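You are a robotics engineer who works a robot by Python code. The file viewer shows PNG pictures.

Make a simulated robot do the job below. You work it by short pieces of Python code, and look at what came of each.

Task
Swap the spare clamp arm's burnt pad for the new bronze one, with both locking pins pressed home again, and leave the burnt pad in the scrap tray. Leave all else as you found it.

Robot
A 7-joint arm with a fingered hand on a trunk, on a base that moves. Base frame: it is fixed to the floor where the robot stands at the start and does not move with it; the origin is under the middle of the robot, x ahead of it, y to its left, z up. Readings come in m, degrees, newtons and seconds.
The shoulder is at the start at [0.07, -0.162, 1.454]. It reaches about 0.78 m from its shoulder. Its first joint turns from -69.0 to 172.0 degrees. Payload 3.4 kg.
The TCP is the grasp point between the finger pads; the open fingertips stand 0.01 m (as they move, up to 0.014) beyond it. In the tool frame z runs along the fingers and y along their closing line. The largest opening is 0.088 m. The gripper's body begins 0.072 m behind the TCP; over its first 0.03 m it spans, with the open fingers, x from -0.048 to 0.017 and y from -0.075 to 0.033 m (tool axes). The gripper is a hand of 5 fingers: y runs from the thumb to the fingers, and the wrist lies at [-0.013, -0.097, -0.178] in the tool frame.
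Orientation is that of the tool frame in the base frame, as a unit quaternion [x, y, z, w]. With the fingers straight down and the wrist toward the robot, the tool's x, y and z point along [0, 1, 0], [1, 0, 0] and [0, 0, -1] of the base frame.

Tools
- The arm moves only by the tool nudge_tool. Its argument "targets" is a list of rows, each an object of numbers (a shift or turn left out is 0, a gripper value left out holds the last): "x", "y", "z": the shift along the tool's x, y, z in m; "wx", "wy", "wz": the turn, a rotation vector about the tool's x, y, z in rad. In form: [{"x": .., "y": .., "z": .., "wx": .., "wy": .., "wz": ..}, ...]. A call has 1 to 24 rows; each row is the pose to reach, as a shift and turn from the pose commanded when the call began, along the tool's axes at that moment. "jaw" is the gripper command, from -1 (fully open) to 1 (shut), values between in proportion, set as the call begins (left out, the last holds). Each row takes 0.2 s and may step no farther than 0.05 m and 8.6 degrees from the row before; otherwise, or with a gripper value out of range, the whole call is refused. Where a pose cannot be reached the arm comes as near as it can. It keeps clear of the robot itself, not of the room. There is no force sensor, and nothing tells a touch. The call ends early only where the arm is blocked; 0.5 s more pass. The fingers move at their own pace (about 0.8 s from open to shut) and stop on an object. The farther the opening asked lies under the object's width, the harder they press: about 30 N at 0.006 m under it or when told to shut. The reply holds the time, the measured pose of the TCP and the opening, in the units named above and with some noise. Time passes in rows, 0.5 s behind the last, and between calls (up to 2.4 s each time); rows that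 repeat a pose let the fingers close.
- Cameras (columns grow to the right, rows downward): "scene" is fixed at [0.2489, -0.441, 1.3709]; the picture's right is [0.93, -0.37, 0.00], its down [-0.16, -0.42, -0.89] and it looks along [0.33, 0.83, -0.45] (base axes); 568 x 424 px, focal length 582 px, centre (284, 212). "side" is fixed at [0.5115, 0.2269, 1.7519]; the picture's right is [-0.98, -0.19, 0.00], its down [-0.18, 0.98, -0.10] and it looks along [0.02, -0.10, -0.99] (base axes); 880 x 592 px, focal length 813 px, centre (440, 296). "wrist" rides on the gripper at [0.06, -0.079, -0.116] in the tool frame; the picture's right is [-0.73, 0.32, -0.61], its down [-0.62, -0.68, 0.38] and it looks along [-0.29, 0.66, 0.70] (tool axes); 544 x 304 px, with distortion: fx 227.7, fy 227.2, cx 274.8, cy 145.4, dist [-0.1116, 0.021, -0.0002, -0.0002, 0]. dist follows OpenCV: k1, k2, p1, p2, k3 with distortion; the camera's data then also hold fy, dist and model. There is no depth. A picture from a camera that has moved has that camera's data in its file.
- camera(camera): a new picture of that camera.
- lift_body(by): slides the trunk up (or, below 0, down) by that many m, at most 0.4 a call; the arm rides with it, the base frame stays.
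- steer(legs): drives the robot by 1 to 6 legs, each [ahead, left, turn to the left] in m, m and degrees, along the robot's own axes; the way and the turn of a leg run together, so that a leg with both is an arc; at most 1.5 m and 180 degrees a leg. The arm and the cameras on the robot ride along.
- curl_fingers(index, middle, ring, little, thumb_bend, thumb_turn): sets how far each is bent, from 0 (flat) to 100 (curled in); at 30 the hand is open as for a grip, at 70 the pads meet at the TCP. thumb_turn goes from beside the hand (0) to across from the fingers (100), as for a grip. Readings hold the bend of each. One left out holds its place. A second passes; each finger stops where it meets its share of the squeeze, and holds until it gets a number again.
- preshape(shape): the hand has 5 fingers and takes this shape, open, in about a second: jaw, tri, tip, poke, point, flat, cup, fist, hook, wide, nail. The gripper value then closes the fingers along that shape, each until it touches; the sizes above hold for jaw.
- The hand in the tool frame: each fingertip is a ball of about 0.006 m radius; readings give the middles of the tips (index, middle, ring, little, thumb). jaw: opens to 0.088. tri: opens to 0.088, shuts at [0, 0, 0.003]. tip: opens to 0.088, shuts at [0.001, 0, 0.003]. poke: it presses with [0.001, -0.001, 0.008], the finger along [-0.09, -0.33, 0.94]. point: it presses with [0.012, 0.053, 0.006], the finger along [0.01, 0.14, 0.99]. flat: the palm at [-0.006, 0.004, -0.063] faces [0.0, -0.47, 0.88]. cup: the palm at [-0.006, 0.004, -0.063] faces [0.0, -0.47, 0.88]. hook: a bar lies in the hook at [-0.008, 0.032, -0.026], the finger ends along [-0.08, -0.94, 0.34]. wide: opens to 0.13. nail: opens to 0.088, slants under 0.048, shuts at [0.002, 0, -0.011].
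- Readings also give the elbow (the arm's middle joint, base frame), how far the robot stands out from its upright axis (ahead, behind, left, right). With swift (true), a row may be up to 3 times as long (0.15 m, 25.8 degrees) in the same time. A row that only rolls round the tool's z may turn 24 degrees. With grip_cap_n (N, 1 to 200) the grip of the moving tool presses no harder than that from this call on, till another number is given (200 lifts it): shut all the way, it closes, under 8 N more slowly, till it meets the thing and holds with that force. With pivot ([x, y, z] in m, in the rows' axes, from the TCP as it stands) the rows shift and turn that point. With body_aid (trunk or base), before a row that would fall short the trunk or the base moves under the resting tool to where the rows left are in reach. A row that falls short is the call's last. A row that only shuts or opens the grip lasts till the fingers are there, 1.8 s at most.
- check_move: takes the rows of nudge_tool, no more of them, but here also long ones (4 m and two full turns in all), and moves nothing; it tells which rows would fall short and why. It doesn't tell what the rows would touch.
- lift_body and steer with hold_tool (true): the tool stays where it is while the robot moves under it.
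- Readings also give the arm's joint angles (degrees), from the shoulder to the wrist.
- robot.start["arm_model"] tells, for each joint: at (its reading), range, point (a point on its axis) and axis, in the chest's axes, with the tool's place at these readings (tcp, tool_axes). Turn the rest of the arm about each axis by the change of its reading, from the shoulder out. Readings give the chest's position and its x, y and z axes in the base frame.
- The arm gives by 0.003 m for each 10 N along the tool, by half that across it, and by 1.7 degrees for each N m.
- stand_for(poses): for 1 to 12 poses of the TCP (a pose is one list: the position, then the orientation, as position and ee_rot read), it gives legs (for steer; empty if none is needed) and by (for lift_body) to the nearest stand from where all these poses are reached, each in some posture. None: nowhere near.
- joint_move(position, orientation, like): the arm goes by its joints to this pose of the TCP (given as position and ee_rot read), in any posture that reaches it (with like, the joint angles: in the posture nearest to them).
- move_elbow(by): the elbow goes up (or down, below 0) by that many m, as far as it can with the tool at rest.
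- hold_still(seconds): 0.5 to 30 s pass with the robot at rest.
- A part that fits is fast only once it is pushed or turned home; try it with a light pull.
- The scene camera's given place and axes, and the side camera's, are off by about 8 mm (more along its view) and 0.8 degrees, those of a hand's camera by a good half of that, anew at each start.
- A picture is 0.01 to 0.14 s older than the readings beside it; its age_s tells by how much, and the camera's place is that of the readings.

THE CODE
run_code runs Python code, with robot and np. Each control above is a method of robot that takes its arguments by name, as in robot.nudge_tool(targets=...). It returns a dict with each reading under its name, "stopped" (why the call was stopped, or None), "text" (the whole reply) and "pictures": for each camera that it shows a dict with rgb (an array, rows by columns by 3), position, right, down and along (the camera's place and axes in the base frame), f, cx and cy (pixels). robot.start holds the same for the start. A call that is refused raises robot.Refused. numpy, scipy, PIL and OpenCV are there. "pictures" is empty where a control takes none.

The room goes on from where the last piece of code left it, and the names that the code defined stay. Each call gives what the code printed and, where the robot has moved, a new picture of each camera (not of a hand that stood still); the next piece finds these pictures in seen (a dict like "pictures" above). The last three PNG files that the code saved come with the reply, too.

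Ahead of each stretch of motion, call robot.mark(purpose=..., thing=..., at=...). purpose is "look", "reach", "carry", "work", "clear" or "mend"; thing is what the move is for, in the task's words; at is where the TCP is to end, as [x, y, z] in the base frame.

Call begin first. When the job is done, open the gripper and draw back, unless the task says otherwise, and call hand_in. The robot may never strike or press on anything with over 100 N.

Request:
begin()

```text
The code runs in /workdir/runs/start0.
t: 0.0
position: [0.2312, 0.1457, 0.9843]
ee_rot: [0.707, 0.707, 0.001, -0.001]
opening: 0.0876
shape: jaw
bend: [30.0, 30.0, 30.0, 30.0, 30.0, 97.0]
fingertips: [[0.0046, 0.0491, 0.0022], [-0.0091, 0.0497, 0.0026], [-0.0229, 0.0503, -0.0007], [-0.0363, 0.048, -0.0161], [0.0001, -0.0493, 0.0013]]
joint angles: [-11.5, -6.2, -65.4, 97.4, -46.1, -80.8, 63.4]
elbow: [0.021, -0.1037, 1.1526]
trunk travel left (down, up): [-0.94, 0.0]
robot x, y, heading: [-0.0007, -0.0009, -0.1]
stands out: [0.294, 0.261, 0.261, 0.261]
chest position: [-0.0016, -0.0002, 1.454]
chest axes: [[1.0, 0.0, 0.0005], [0.0, 1.0, 0.0004], [-0.0005, -0.0004, 1.0]]
at 0 s; pictures: scene, wrist, side
```

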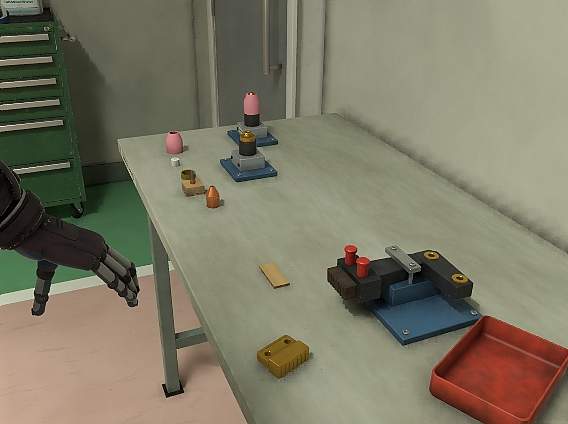

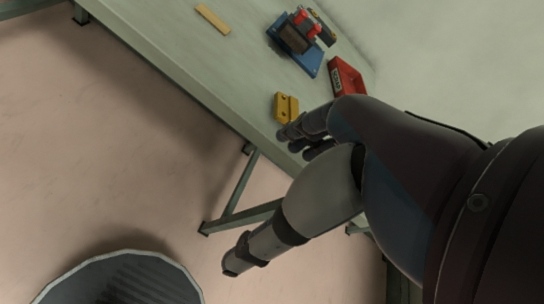

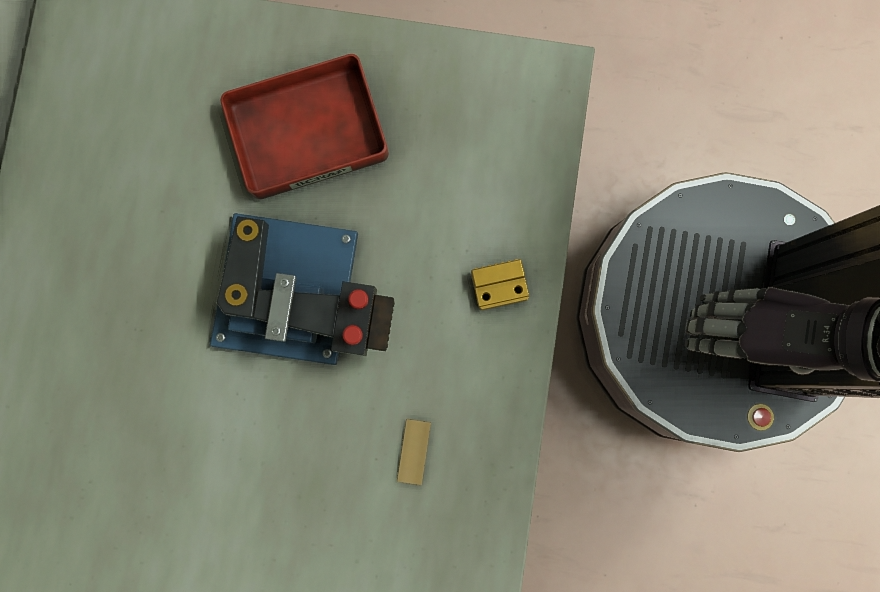

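```python
import numpy as np, cv2
from PIL import Image
print(robot.start.keys())
print(robot.start['arm_model'])
P=robot.start['pictures']
for k,v in P.items():
    print(k,{a:(b if a!='rgb' else b.shape) for a,b in v.items()})
def crop(p,x0,y0,x1,y1,s,name):
    im=Image.fromarray(p['rgb'][y0:y1,x0:x1]).resize(((x1-x0)*s,(y1-y0)*s),Image.BICUBIC); im.save(name)
crop(P['scene'],240,220,500,400,5,'a.png')
crop(P['side'],195,195,555,385,4,'b.png')
crop(P['wrist'],230,0,390,140,6,'c.png')
```

```text
dict_keys(['stopped', 'text', 't', 'position', 'ee_rot', 'opening', 'shape', 'bend', 'fingertips', 'joint angles', 'elbow', 'trunk travel left (down, up)', 'robot x, y, heading', 'stands out', 'chest position', 'chest axes', 'pictures', 'arm_model'])
{'at': [-11.51, -6.17, -65.43, 97.43, -46.06, -80.79, 63.4], 'range': [[-66.0, 170.0], [-23.0, 147.0], [-147.0, 147.0], [2.0, 144.0], [-164.0, 164.0], [-81.0, 81.0], [-172.0, 172.0]], 'point': [[0.0707, -0.0946, 0.0], [0.0707, -0.1611, 0.0], [0.0523, -0.1512, -0.0903], [0.0215, -0.1023, -0.3006], [0.0549, -0.0222, -0.3165], [0.1346, 0.1346, -0.292], [0.1677, 0.1346, -0.336]], 'axis': [[0.0, -1.0, 0.0004], [-0.9798, 0.0001, 0.2001], [-0.1989, 0.1071, -0.9741], [0.8822, -0.4134, -0.2256], [0.449, 0.8828, 0.1382], [0.7144, -0.4476, 0.5378], [0.6016, 0.0004, -0.7988]], 'slides': [False, False, False, False, False, False, False], 'tcp': [0.2315, 0.1472, -0.4699], 'tool_axes': [[-0.0004, 1.0, 0.0002], [1.0, 0.0004, -0.0003], [-0.0003, 0.0002, -1.0]]}
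scene {'position': array([ 0.2489, -0.441 ,  1.3709]), 'right': array([ 0.9305, -0.3662,  0.    ]), 'down': array([-0.1648, -0.4189, -0.893 ]), 'along': array([ 0.327 ,  0.8309, -0.4501]), 'f': 582.5, 'cx': 284.0, 'cy': 212.0, 'age_s': 0.066, 'rgb': (424, 568, 3)}
wrist {'position': array([0.1507, 0.2059, 1.1015]), 'right': array([ 0.3225, -0.7266,  0.6067]), 'down': array([-0.6811, -0.6231, -0.3844]), 'along': array([ 0.6574, -0.2892, -0.6958]), 'f': 227.7, 'cx': 274.8, 'cy': 145.4, 'fy': 227.2, 'dist': array([-0.1116,  0.021 , -0.0002, -0.0002,  0.    ]), 'model': 'radial', 'age_s': 0.032, 'rgb': (304, 544, 3)}
side {'position': array([0.5115, 0.2269, 1.7519]), 'right': array([-0.9826, -0.1856,  0.    ]), 'down': array([-0.1847,  0.9775, -0.1019]), 'along': array([ 0.0189, -0.1001, -0.9948]), 'f': 813.3, 'cx': 440.0, 'cy': 296.0, 'age_s': 0.092, 'rgb': (592, 880, 3)}
at 0 s; pictures: a.png, b.png, c.png
```

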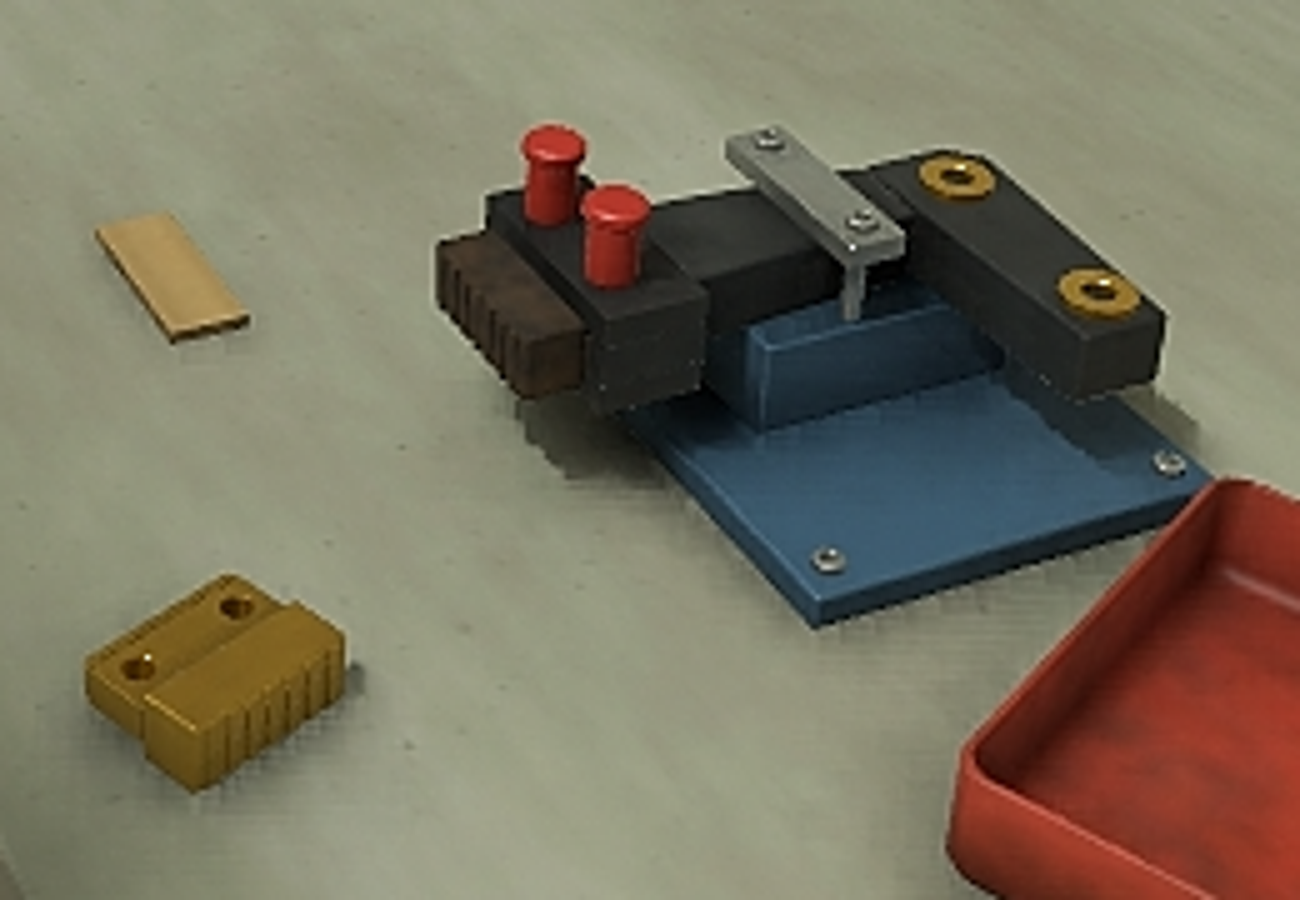

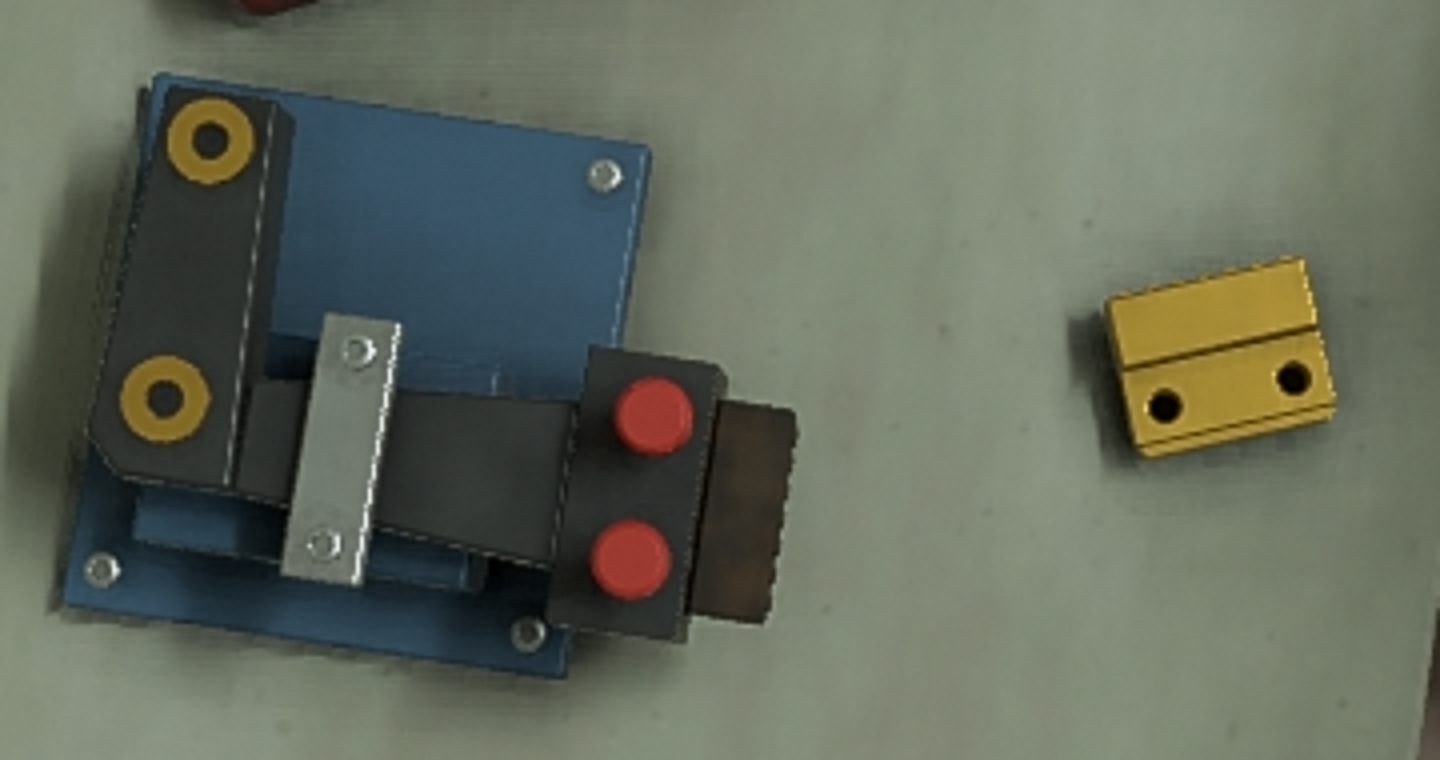

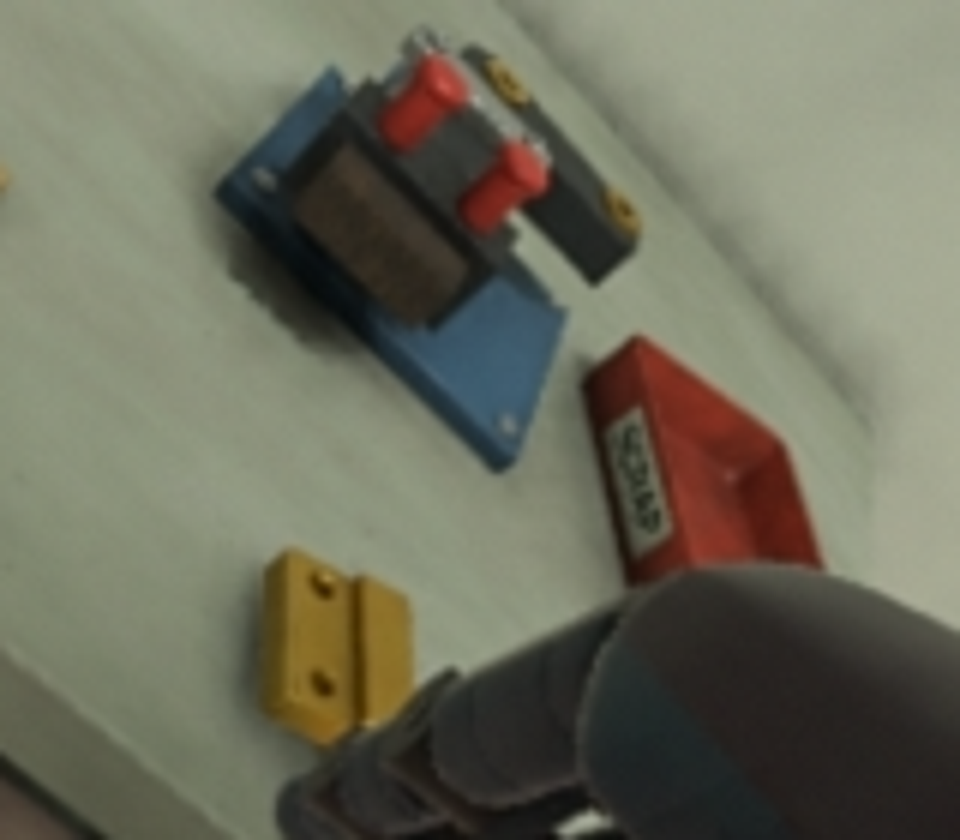

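```python
def avg(cam,n=6):
    ims=[];
    for i in range(n):
        r=robot.camera(camera=cam); p=r['pictures'][cam]; ims.append(p['rgb'].astype(float))
    q=dict(p); q['rgb']=np.clip(np.mean(ims,0)+.5,0,255).astype(np.uint8); return q
S0=avg('scene'); D0=avg('side'); W0=avg('wrist')
def crop(p,x0,y0,x1,y1,s,name,grid=10,gain=1.0,gamma=1.0):
    a=p['rgb'][y0:y1,x0:x1].astype(float)
    a=(np.clip(a*gain/255,0,1)**gamma*255).astype(np.uint8)
    im=cv2.resize(a,None,fx=s,fy=s,interpolation=cv2.INTER_CUBIC)
    if grid:
        for x in range((x0//grid+1)*grid,x1,grid):
            X=int((x-x0+.5)*s); cv2.line(im,(X,0),(X,8),(255,255,0),1); cv2.putText(im,str(x),(X-12,20),0,.4,(255,255,0),1)
        for y in range((y0//grid+1)*grid,y1,grid):
            Y=int((y-y0+.5)*s); cv2.line(im,(0,Y),(8,Y),(255,255,0),1); cv2.putText(im,str(y),(10,Y+4),0,.4,(255,255,0),1)
    Image.fromarray(im).save(name)
crop(S0,315,235,425,325,12,'a.png',gamma=.7)
crop(D0,315,270,415,375,11,'b.png',gamma=.7)
crop(S0,245,320,325,390,14,'c.png',gamma=.8)
```

```text
at 0 s; pictures: a.png, b.png, c.png
```

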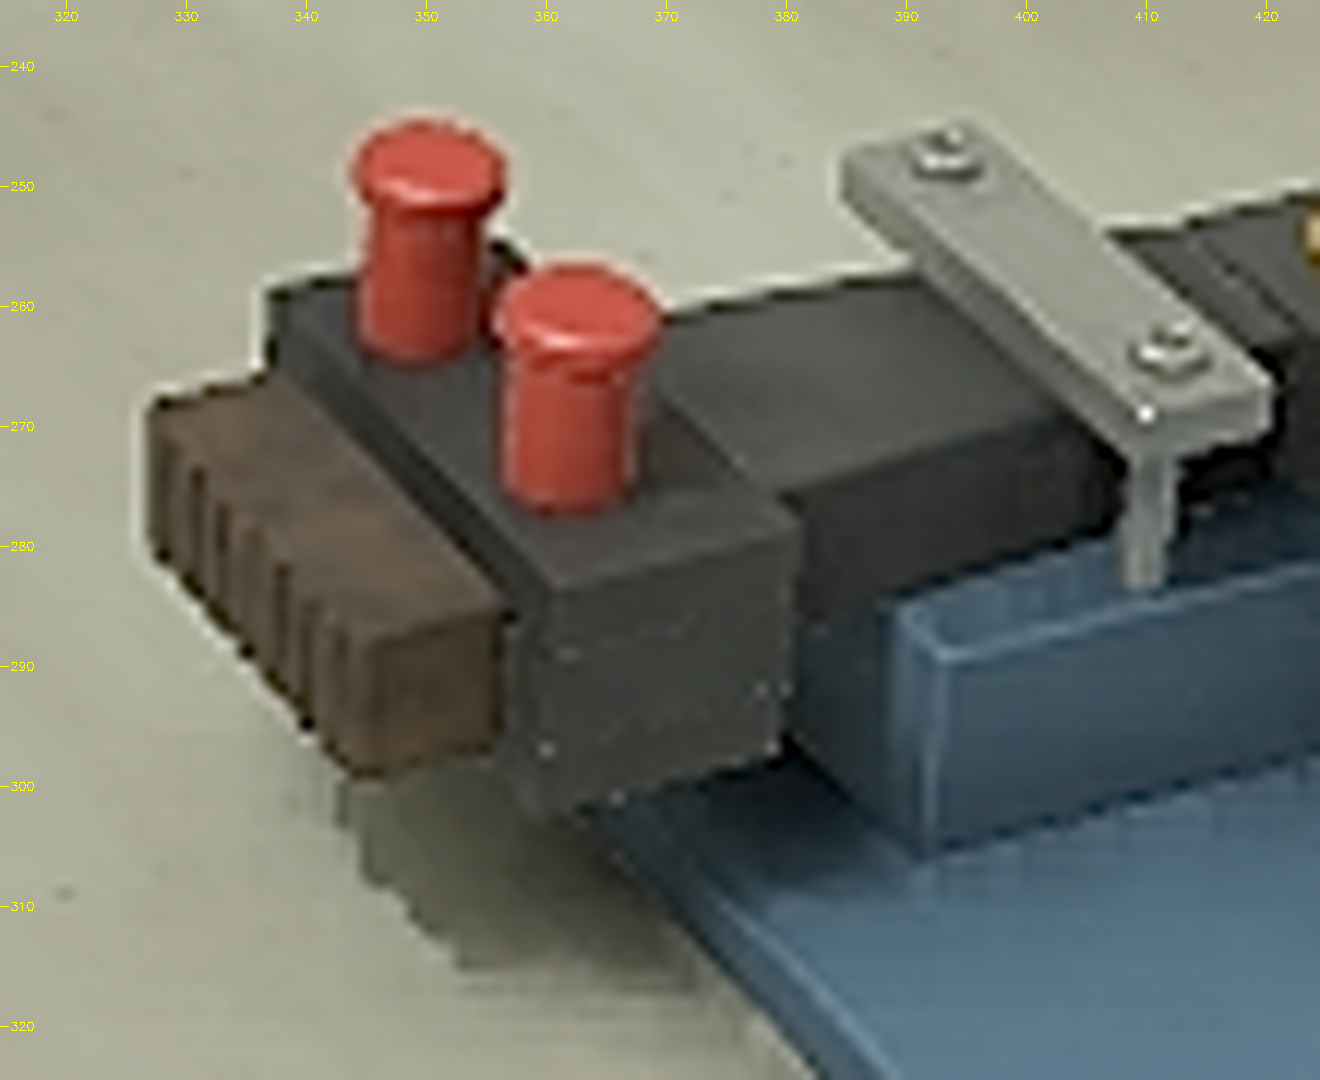

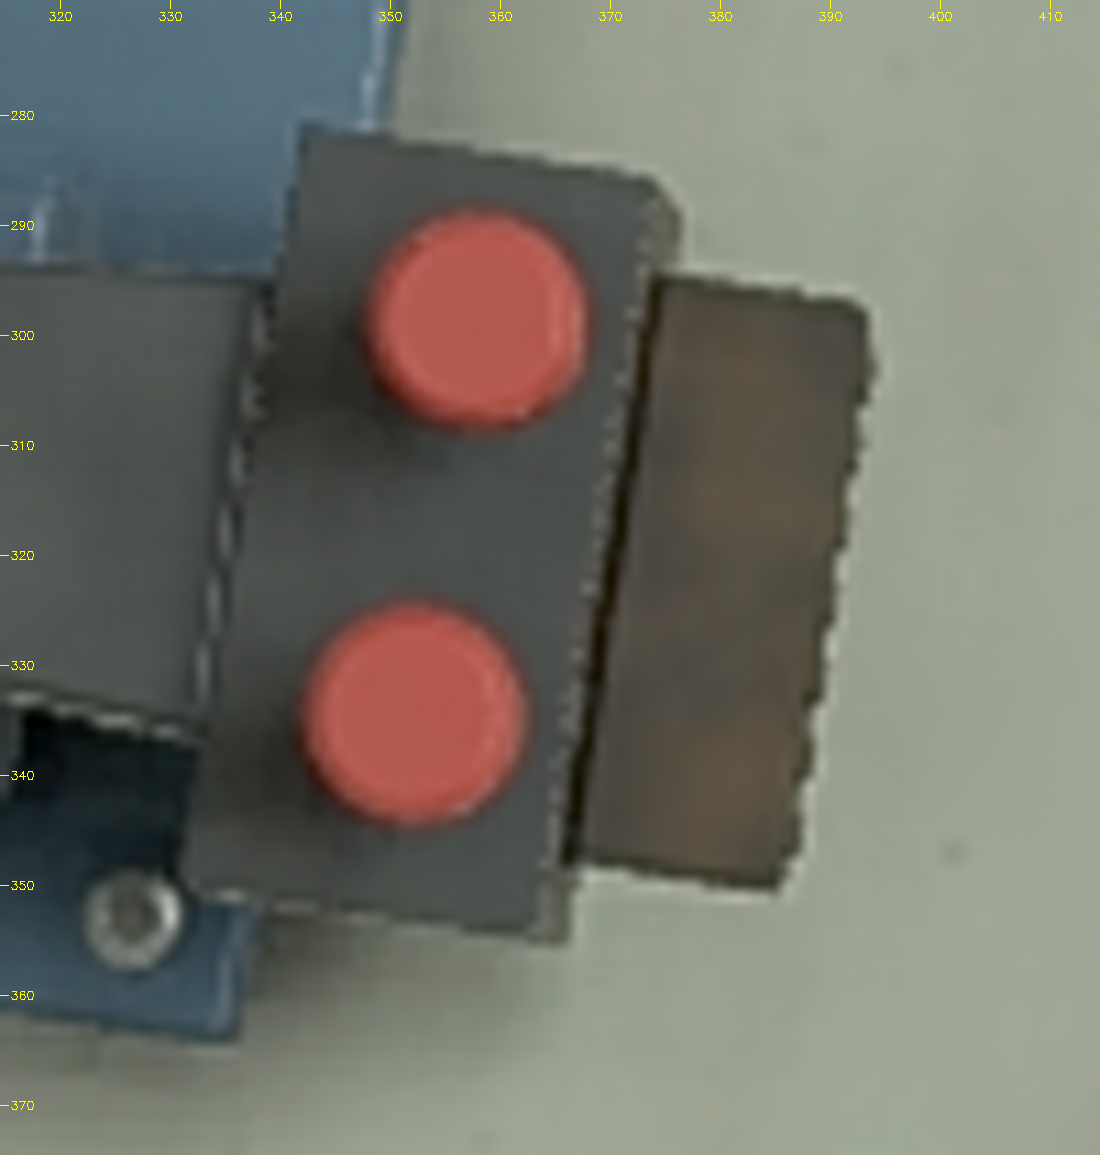

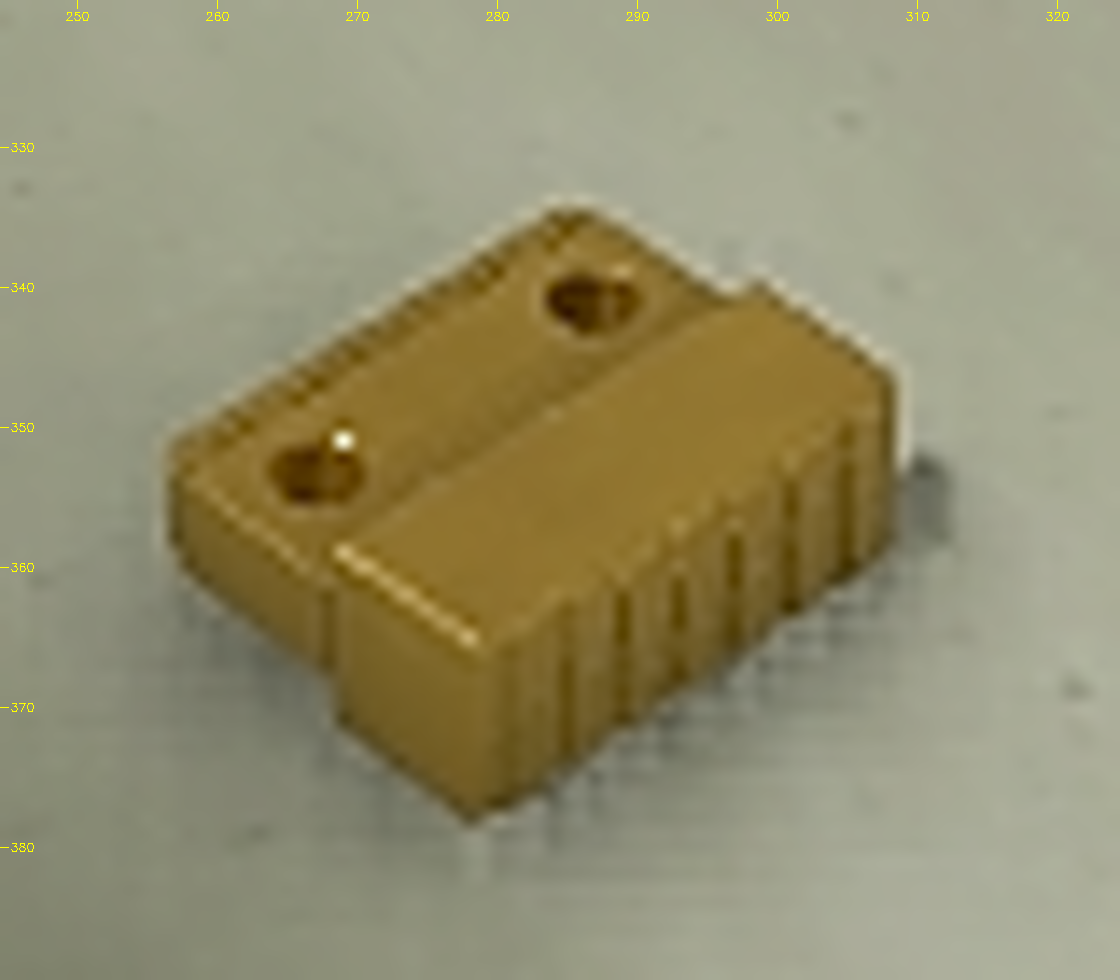

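```python
crop(D0,455,245,545,320,12,'a.png',gamma=.9)
crop(D0,200,200,370,375,7,'b.png',gamma=.8)
crop(S0,365,235,495,355,9,'c.png',gamma=.8)
```

```text
at 0 s; pictures: a.png, b.png, c.png
```

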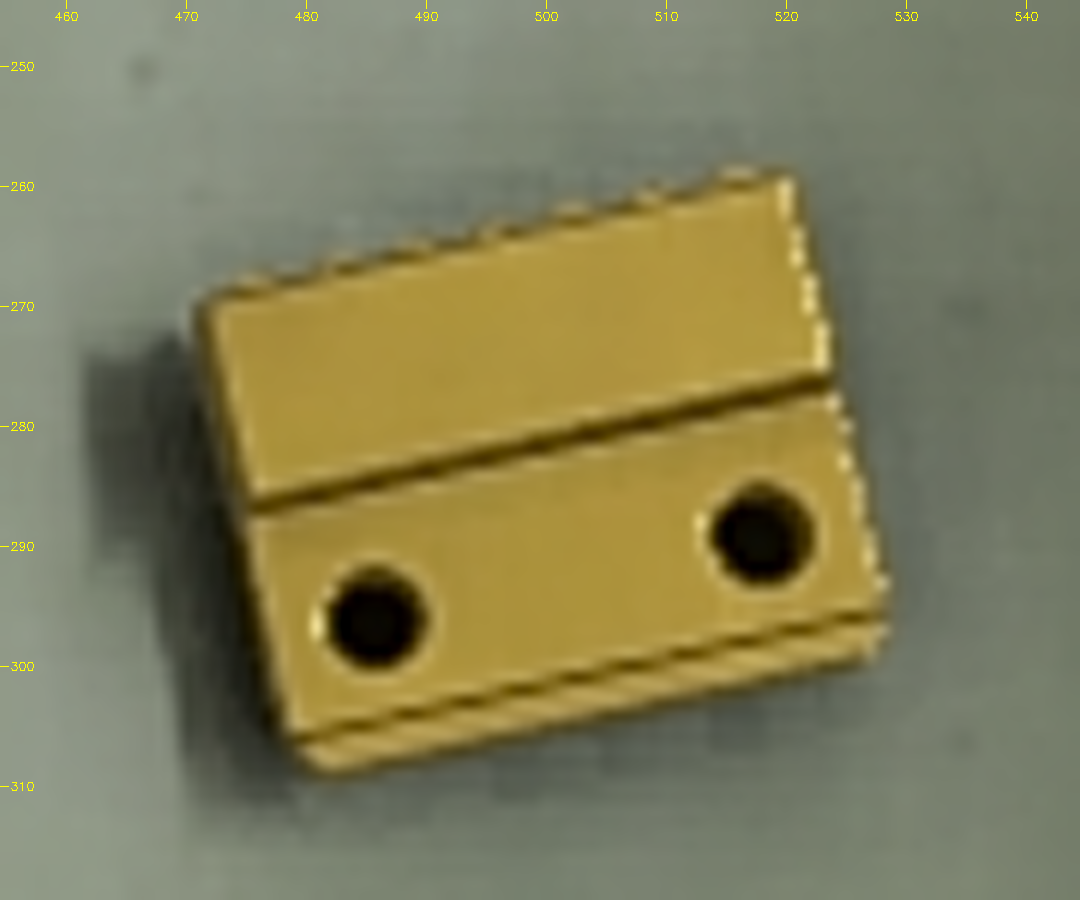

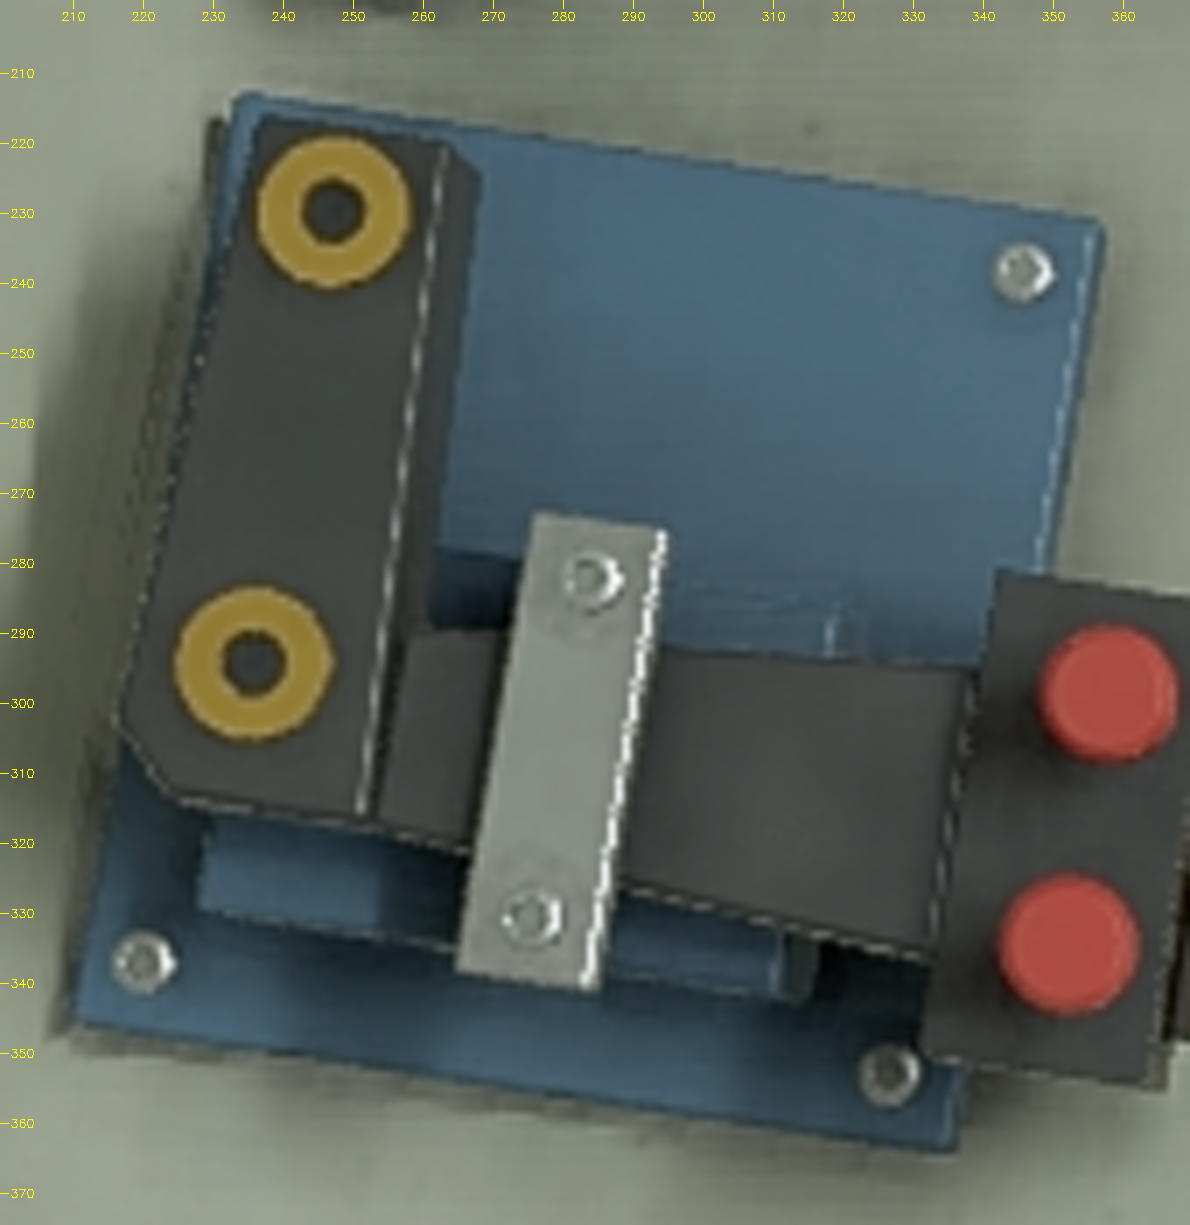

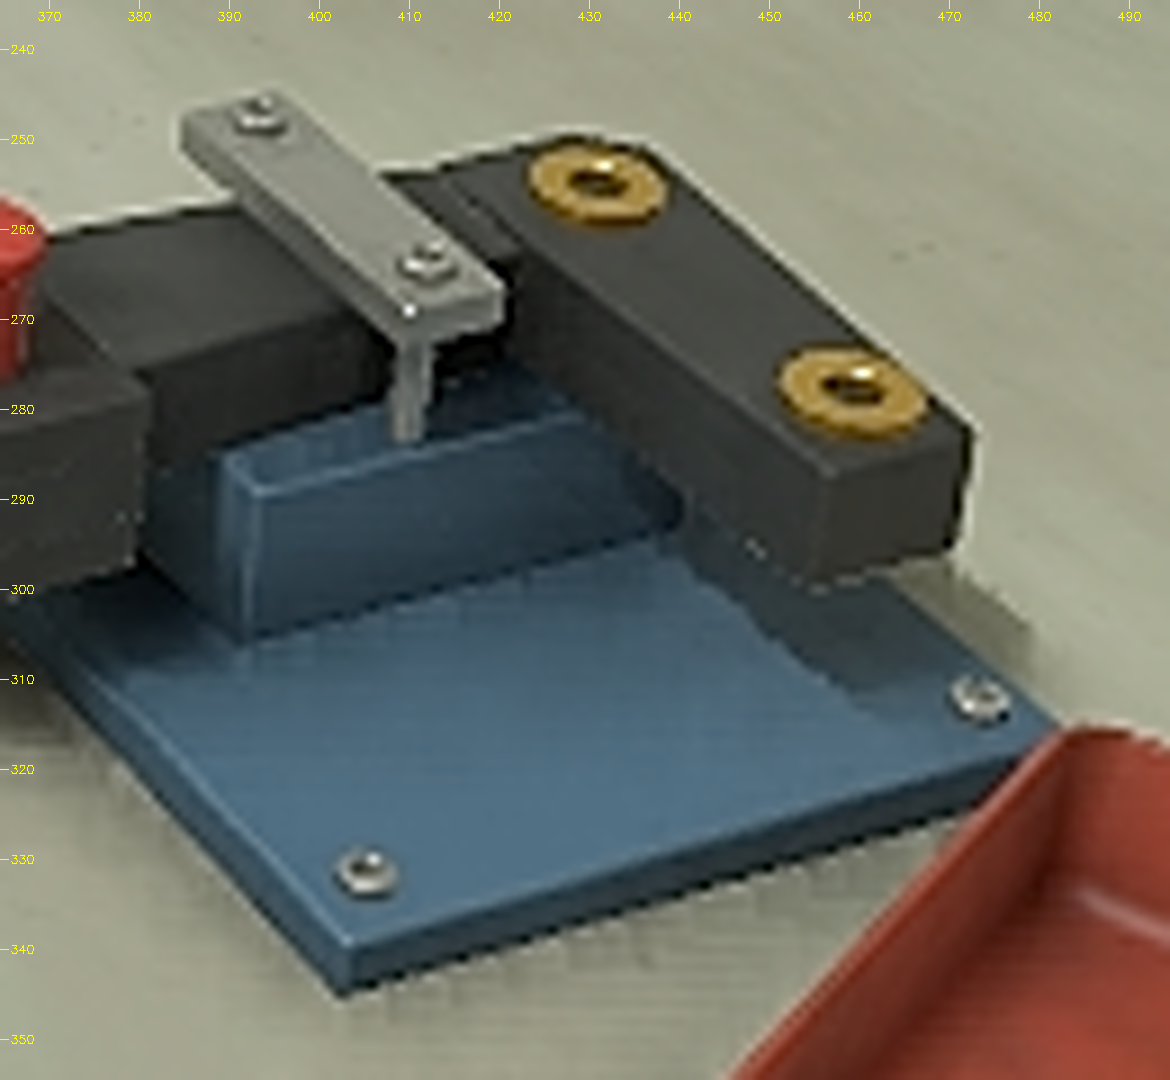

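```python
crop(S0,0,190,160,330,8,'a.png',gamma=.6)
crop(D0,675,270,835,390,8,'b.png',gamma=.6)
crop(W0,180,0,380,170,6,'c.png',gamma=.8)
```

```text
at 0 s; pictures: a.png, b.png, c.png
```

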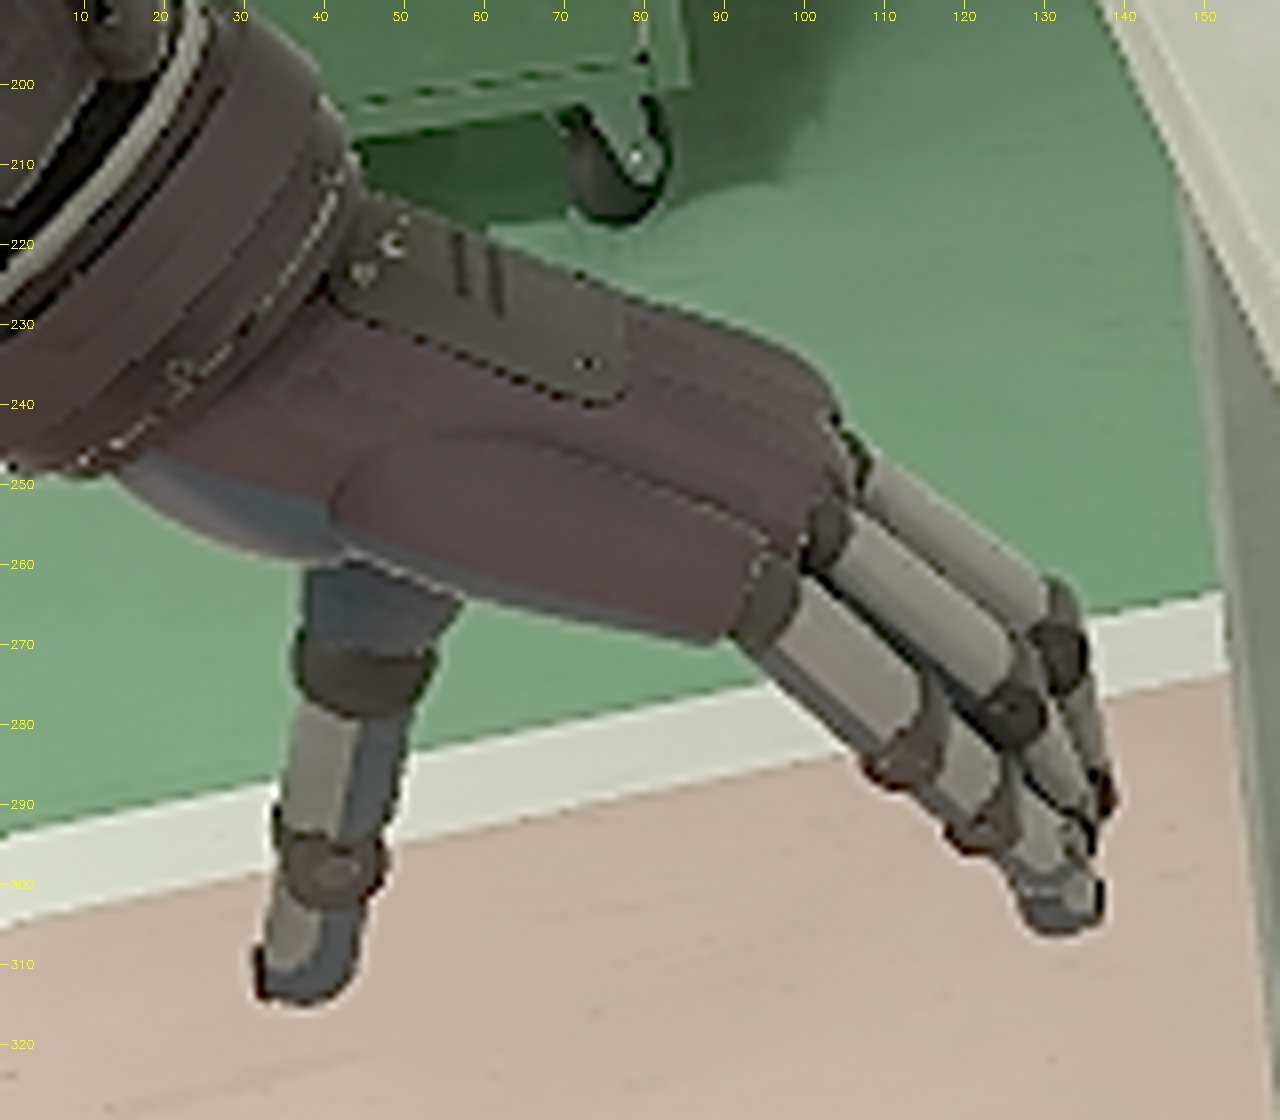

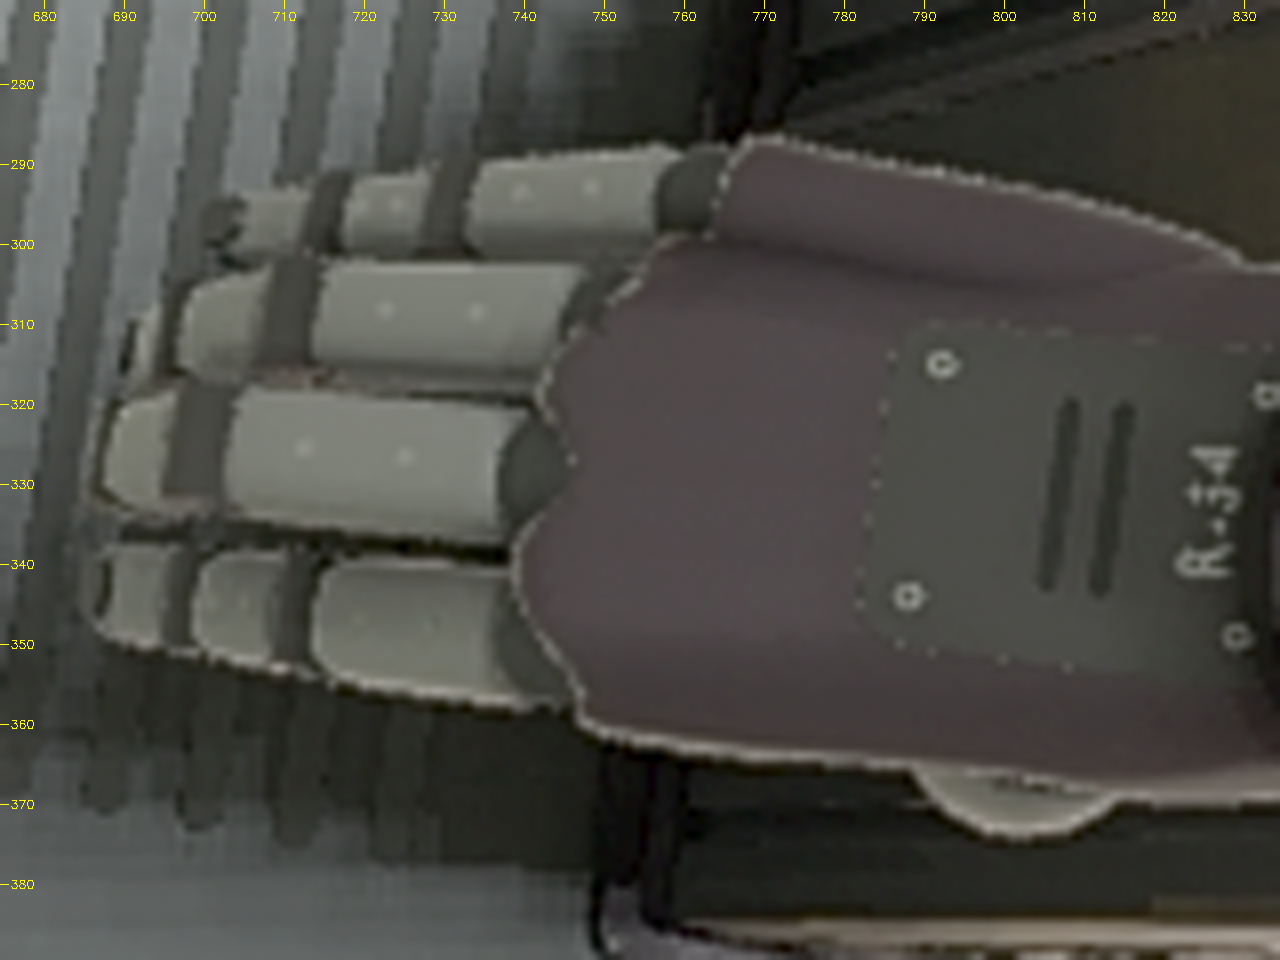

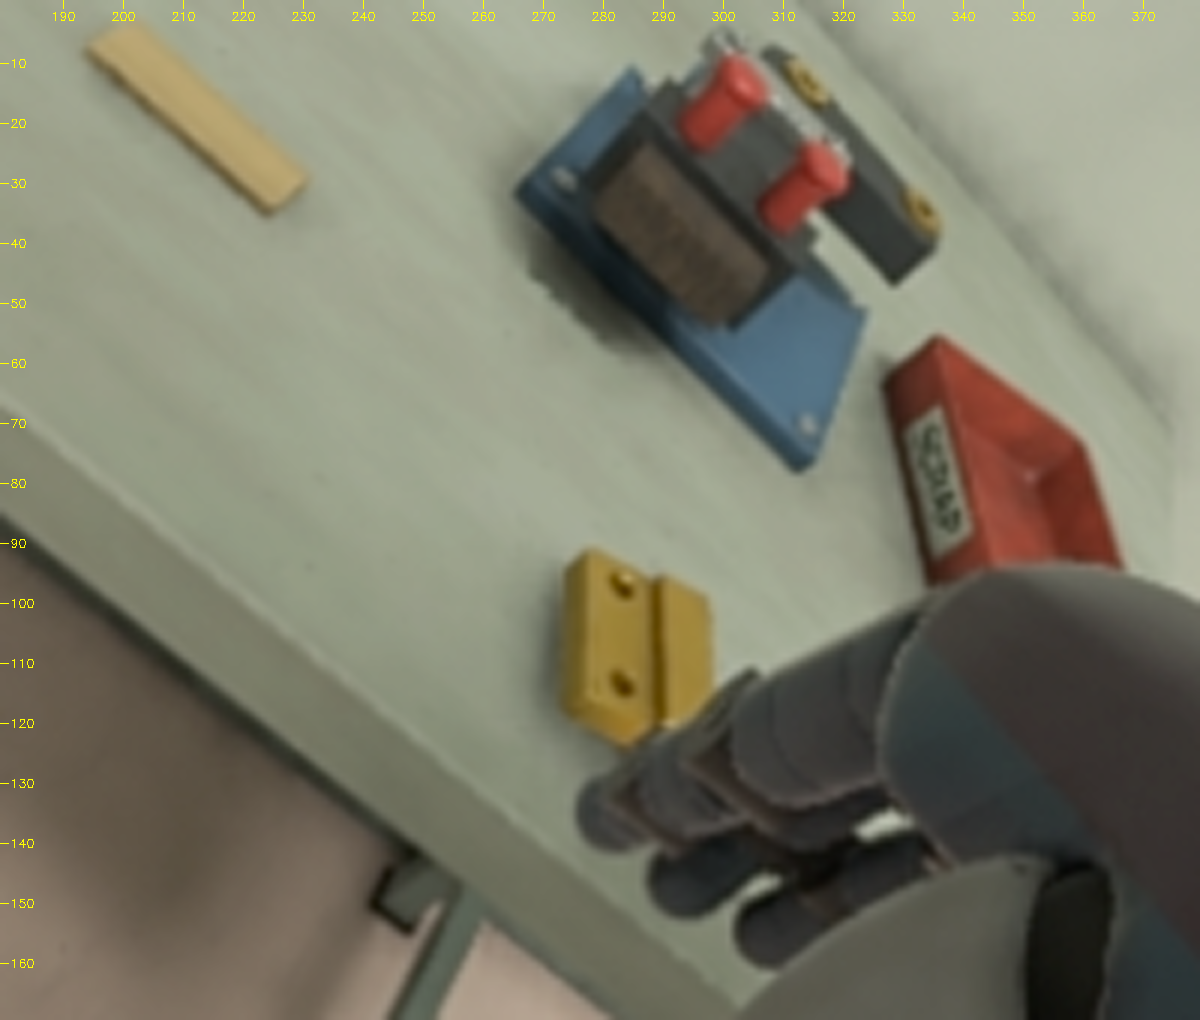

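```python
from scipy.spatial.transform import Rotation as Rot
from scipy.optimize import least_squares
def Rcam(p): 
    M=np.array([p['right'],p['down'],p['along']]).T
    u,s,vt=np.linalg.svd(M); return u@vt
def toolpose(r): return np.array(r['position']),Rot.from_quat(r['ee_rot']).as_matrix()
def proj_raw(p,C,R,X):
    c=(np.atleast_2d(X)-C)@R; x=c[:,0]/c[:,2]; y=c[:,1]/c[:,2]
    if 'dist' in p:
        k1,k2,p1,p2,k3=p['dist']; r2=x*x+y*y; d=1+k1*r2+k2*r2*r2
        x,y=x*d+2*p1*x*y+p2*(r2+2*x*x), y*d+p1*(r2+2*y*y)+2*p2*x*y
    return np.stack([p['f']*x+p['cx'],p.get('fy',p['f'])*y+p['cy']],1)
CAL={'scene':np.zeros(6),'side':np.zeros(6),'wrist':np.zeros(6)}
def kind(p): return 'wrist' if 'dist' in p else ('scene' if p['cx']==284 else 'side')
def campose(p,cal=None):
    d=(cal or CAL)[kind(p)]; R=Rcam(p)
    return np.array(p['position'])+R@d[:3], R@Rot.from_rotvec(d[3:]).as_matrix()
def proj(p,X,cal=None):
    C,R=campose(p,cal); return proj_raw(p,C,R,X)
def ray(p,uv):
    C,R=campose(p)
    if 'dist' in p:
        K=np.array([[p['f'],0,p['cx']],[0,p['fy'],p['cy']],[0,0,1]])
        x,y=cv2.undistortPointsIter(np.array([[uv]],float),K,np.array(p['dist']),None,None,(3,50,1e-9))[0,0]
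    else: x,y=(uv[0]-p['cx'])/p['f'],(uv[1]-p['cy'])/p['f']
    d=R@np.array([x,y,1.]); return C,d/np.linalg.norm(d)
def onz(p,uv,z):
    C,d=ray(p,uv); return C+d*(z-C[2])/d[2]
def tri(*obs):
    A=np.zeros((3,3));b=np.zeros(3)
    for p,uv in obs:
        C,d=ray(p,uv); M=np.eye(3)-np.outer(d,d); A+=M; b+=M@C
    return np.linalg.solve(A,b)
OBS={}
def add(name,p,uv,s=.5): OBS.setdefault(name,[]).append((p,np.array(uv,float),s))
for n,uv in dict(pinL=(350.3,248.1),pinR=(362.7,259.9),hFR=(361.2,283.7),hFL=(336.8,258.7),hBR=(381.2,277.4),bFR=(345.2,288.3),bFL=(326.8,268.3),bushL=(430.9,254.7),bushR=(459.3,277.5),ssL=(393.2,246.7),ssR=(412.1,263.2),psR=(405.2,330.7),pcR=(403.1,339.4),nh1=(267.1,353.3),nh2=(286.9,341.0),nc1=(279.0,365.6),nc2=(308.4,346.5),ns1=(268.6,358.6),ns2=(298.8,339.7),hs=(73.0,234.8)).items(): add(n,S0,uv)
for n,uv in dict(pinL=(352.05,334.3),pinR=(357.95,298.6),hFR=(374.0,285.7),hFL=(362.5,354.5),hBR=(342.0,280.9),bFR=(393.1,297.0),bFL=(385.4,350.6),bushL=(235.6,294.2),bushR=(247.1,229.6),ssL=(275.4,330.5),ssR=(284.2,282.2),psR=(345.5,238.2),psL=(326.5,352.9),pcR=(356.8,231.2),nh1=(518.0,289.0),nh2=(485.8,295.9),nc1=(520.6,259.1),nc2=(471.8,269.5),ns1=(523.8,275.5),ns2=(475.3,286.2),hs=(792.1,314.9)).items(): add(n,D0,uv)
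for n,uv in dict(pinL=(303.7,12.8),pinR=(317.2,27),nh2=(283.3,96.7),nh1=(283.2,113.3),psR=(314.2,70.2),psL=(273.8,29),bushL=(313.8,13.3),bushR=(333,34.5)).items(): add(n,W0,uv,.6)
KN=[]
r0=robot.start; p0,R0=toolpose(r0)
def tips(r):
    p,R=toolpose(r); return p+np.array(r['fingertips'])@R.T
t0=tips(r0)
KN+=[(S0,t0[4],(38,309.3),1.),(D0,t0[0],(692.5,344.1),1.5),(W0,t0[0],(281.2,135.2),1.5),(W0,t0[1],(293.8,146.2),1.5),(W0,t0[2],(308.2,154.5),1.5)]
LEVEL=[('pinL','pinR'),('hFR','hFL'),('hFR','hBR'),('bushL','bushR'),('psL','psR'),('ssL','ssR')]
def BA(verbose=True):
    global PT
    names=[n for n in OBS if len(OBS[n])>1]
    x0=np.concatenate([CAL['scene'],CAL['side'],CAL['wrist']]+[tri(*[(p,uv) for p,uv,s in OBS[n]]) for n in names])
    def f(x):
        cal={'scene':x[:6],'side':x[6:12],'wrist':x[12:18]}; res=[]
        for k,m in (('scene',1),('side',1),('wrist',.55)):
            res+=list(cal[k][:3]/(m*np.array([.004,.004,.007])))+list(cal[k][3:]/(m*np.radians(.5)))
        X={n:x[18+3*i:21+3*i] for i,n in enumerate(names)}
        for n in names:
            for p,uv,s in OBS[n]: res+=list((proj(p,X[n],cal)[0]-uv)/s)
        for p,Xk,uv,s in KN: res+=list((proj(p,Xk,cal)[0]-uv)/s)
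        for a,b in LEVEL: res.append((X[a][2]-X[b][2])/.0003)
        return np.array(res)
    o=least_squares(f,x0,loss='soft_l1',x_scale=.01); x=o.x
    CAL.update({'scene':x[:6],'side':x[6:12],'wrist':x[12:18]})
    PT={n:x[18+3*i:21+3*i] for i,n in enumerate(names)}
    cov=np.linalg.inv(o.jac.T@o.jac); sd=np.sqrt(np.diag(cov))
    if verbose:
        for k in CAL: print(k,np.round(CAL[k][:3]*1000,1),np.round(np.degrees(CAL[k][3:]),2))
        for i,n in enumerate(names): print(n,np.round(PT[n],4),np.round(sd[18+3*i:21+3*i]*1000,1),[np.round(proj(p,PT[n])[0]-uv,1).tolist() for p,uv,s in OBS[n]])
        for p,Xk,uv,s in KN: print('known',kind(p),np.round(proj(p,Xk)[0]-uv,1))
BA()
```

```text
scene [ -0.9   0.2 -10.5] [ 0.06 -0.16 -0.55]
side [ 0.9 -0.4  0.1] [-0.1   0.11 -0.02]
wrist [ 3.4 -0.   0.6] [-0.15  0.11 -0.18]
pinL [0.6024 0.2001 0.948 ] [2.7 1.7 2. ] [[0.2, -0.1], [0.1, -0.0], [-0.1, -0.1]]
pinR [0.6036 0.1643 0.948 ] [2.7 1.7 2. ] [[0.1, 0.0], [0.1, -0.0], [-0.2, -0.1]]
hFR [0.5931 0.146  0.9227] [2.7 1.8 2.1] [[-0.1, -0.4], [-0.0, -0.2]]
hFL [0.5907 0.2175 0.9226] [2.7 1.8 2.1] [[0.4, -0.1], [0.2, 0.1]]
hBR [0.6262 0.1477 0.9227] [2.9 1.9 2.1] [[0.2, 0.7], [0.0, 0.2]]
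bFR [0.5723 0.1533 0.9146] [2.5 1.7 2.1] [[-0.2, 0.0], [-0.1, -0.1]]
bFL [0.5695 0.209  0.9152] [2.6 1.7 2.2] [[-0.3, 0.0], [-0.2, -0.1]]
bushL [0.7313 0.1811 0.9204] [3.7 2.2 2.5] [[-0.0, 0.1], [-0.0, 0.0], [0.1, -0.0]]
bushR [0.7336 0.1131 0.9204] [3.7 2.3 2.5] [[0.1, -0.0], [0.1, 0.1], [0.1, -0.1]]
ssL [0.6818 0.2102 0.9283] [3.3 2.1 2.4] [[-0.0, 0.3], [-0.1, 0.1]]
ssR [0.6833 0.1601 0.9282] [3.3 2.1 2.4] [[-0.3, -0.2], [-0.1, -0.2]]
psR [0.6397 0.0948 0.8653] [3.  2.  2.4] [[0.2, -0.1], [0.2, 0.1], [0.1, -0.1]]
pcR [0.6298 0.0841 0.8609] [3.  2.  2.5] [[-0.1, 0.0], [-0.0, -0.0]]
nh1 [0.443  0.1153 0.8675] [1.8 1.3 1.9] [[0.1, -0.0], [0.1, 0.1], [0.1, 0.2]]
nh2 [0.4763 0.1293 0.8678] [2.  1.4 2. ] [[0.1, -0.1], [0.0, 0.1], [0.0, 0.4]]
nc1 [0.4467 0.0828 0.8724] [1.8 1.5 2. ] [[-0.3, -0.0], [-0.2, -0.1]]
nc2 [0.4967 0.104  0.8718] [2.1 1.5 2.1] [[0.0, -0.0], [0.0, 0.0]]
ns1 [0.4397 0.1    0.8719] [1.7 1.4 2. ] [[0.2, 0.0], [0.1, 0.1]]
ns2 [0.4898 0.1213 0.872 ] [2.  1.5 2.1] [[-0.2, 0.0], [-0.1, -0.1]]
hs [0.233  0.1212 1.0819] [1.  1.3 1.5] [[0.0, 0.0], [0.0, 0.0]]
psL [0.6353 0.2225 0.8653] [3.1 2.  2.4] [[-0.1, 0.0], [-0.2, 0.3]]
known scene [-0.5  0.6]
known side [ 0.1 -0.2]
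known wrist [1.  0.1]
known wrist [ 0.1 -0.6]
known wrist [ 0.  -0.6]
at 0 s; pictures: none, as the robot has not moved
```

```python
def zat(p,uv,xy):
    C,d=ray(p,uv); t=np.dot(np.array(xy[:2])-C[:2],d[:2])/np.dot(d[:2],d[:2]); X=C+t*d; return round(X[2],4),np.round((X[:2]-xy[:2])*1000,1)
print('table',zat(S0,(402.5,345.3),PT['pcR']),zat(S0,(278.4,378.5),PT['nc1']))
print('head bottom',zat(S0,(359.9,303.3),PT['hFR']),'burnt bottom',zat(S0,(344.7,299.3),PT['bFR']))
for a,b in (('pinR','pinL'),('hFR','hFL'),('bushR','bushL'),('psR','psL'),('bFR','bFL'),('nh1','nh2'),('nc1','nc2'),('ns1','ns2'),('nc1','ns1'),('hFR','hBR')):
    d=PT[b]-PT[a]; print(a,b,round(np.linalg.norm(d),4),round(np.degrees(np.arctan2(d[1],d[0])),2))
print('pin cap dia',20*0.81/813.3, 'pin body dia', 11/582.5*np.dot(PT['pinR']-S0['position'],S0['along']))
crop(D0,205,40,400,210,6,'a.png')
crop(D0,380,405,450,500,9,'b.png')
crop(S0,245,250,305,300,16,'c.png')
for uv in [(357,54),(387,157),(252,197),(220,96)]: print('tray',onz(D0,uv,.885))
for uv in [(406,419),(431,421),(422,486),(397,483)]: print('slip',onz(D0,uv,.856))
for uv in [(594,47),(521,590)]: print('edge',onz(D0,uv,.853))
```

```text
table (np.float64(0.8507), array([ 0.2, -0.2])) (np.float64(0.8511), array([-0.2,  0.1]))
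head bottom (np.float64(0.8888), array([ 0.5, -0.3])) burnt bottom (np.float64(0.8961), array([ 0.5, -0.3]))
pinR pinL 0.0359 91.97
hFR hFL 0.0715 91.93
bushR bushL 0.068 91.99
psR psL 0.1277 91.95
bFR bFL 0.0559 92.86
nh1 nh2 0.0361 22.82
nc1 nc2 0.0543 23.0
ns1 ns2 0.0545 23.0
nc1 ns1 0.0186 112.31
hFR hBR 0.0332 2.88
pin cap dia 0.0199188491331612 pin body dia 0.015281598557949886
tray [ 0.66512752 -0.10648916  0.885     ]
tray [0.6102385  0.00146868 0.885     ]
tray [0.7454775  0.07224761 0.885     ]
tray [ 0.80350231 -0.03158499  0.885     ]
slip [0.53706882 0.27679252 0.856     ]
slip [0.5098805  0.27385136 0.856     ]
slip [0.50644236 0.34401539 0.856     ]
slip [0.53361874 0.34590306 0.856     ]
edge [ 0.40555617 -0.17761831  0.853     ]
edge [0.38157126 0.43224504 0.853     ]
at 0 s; pictures: a.png, b.png, c.png
```

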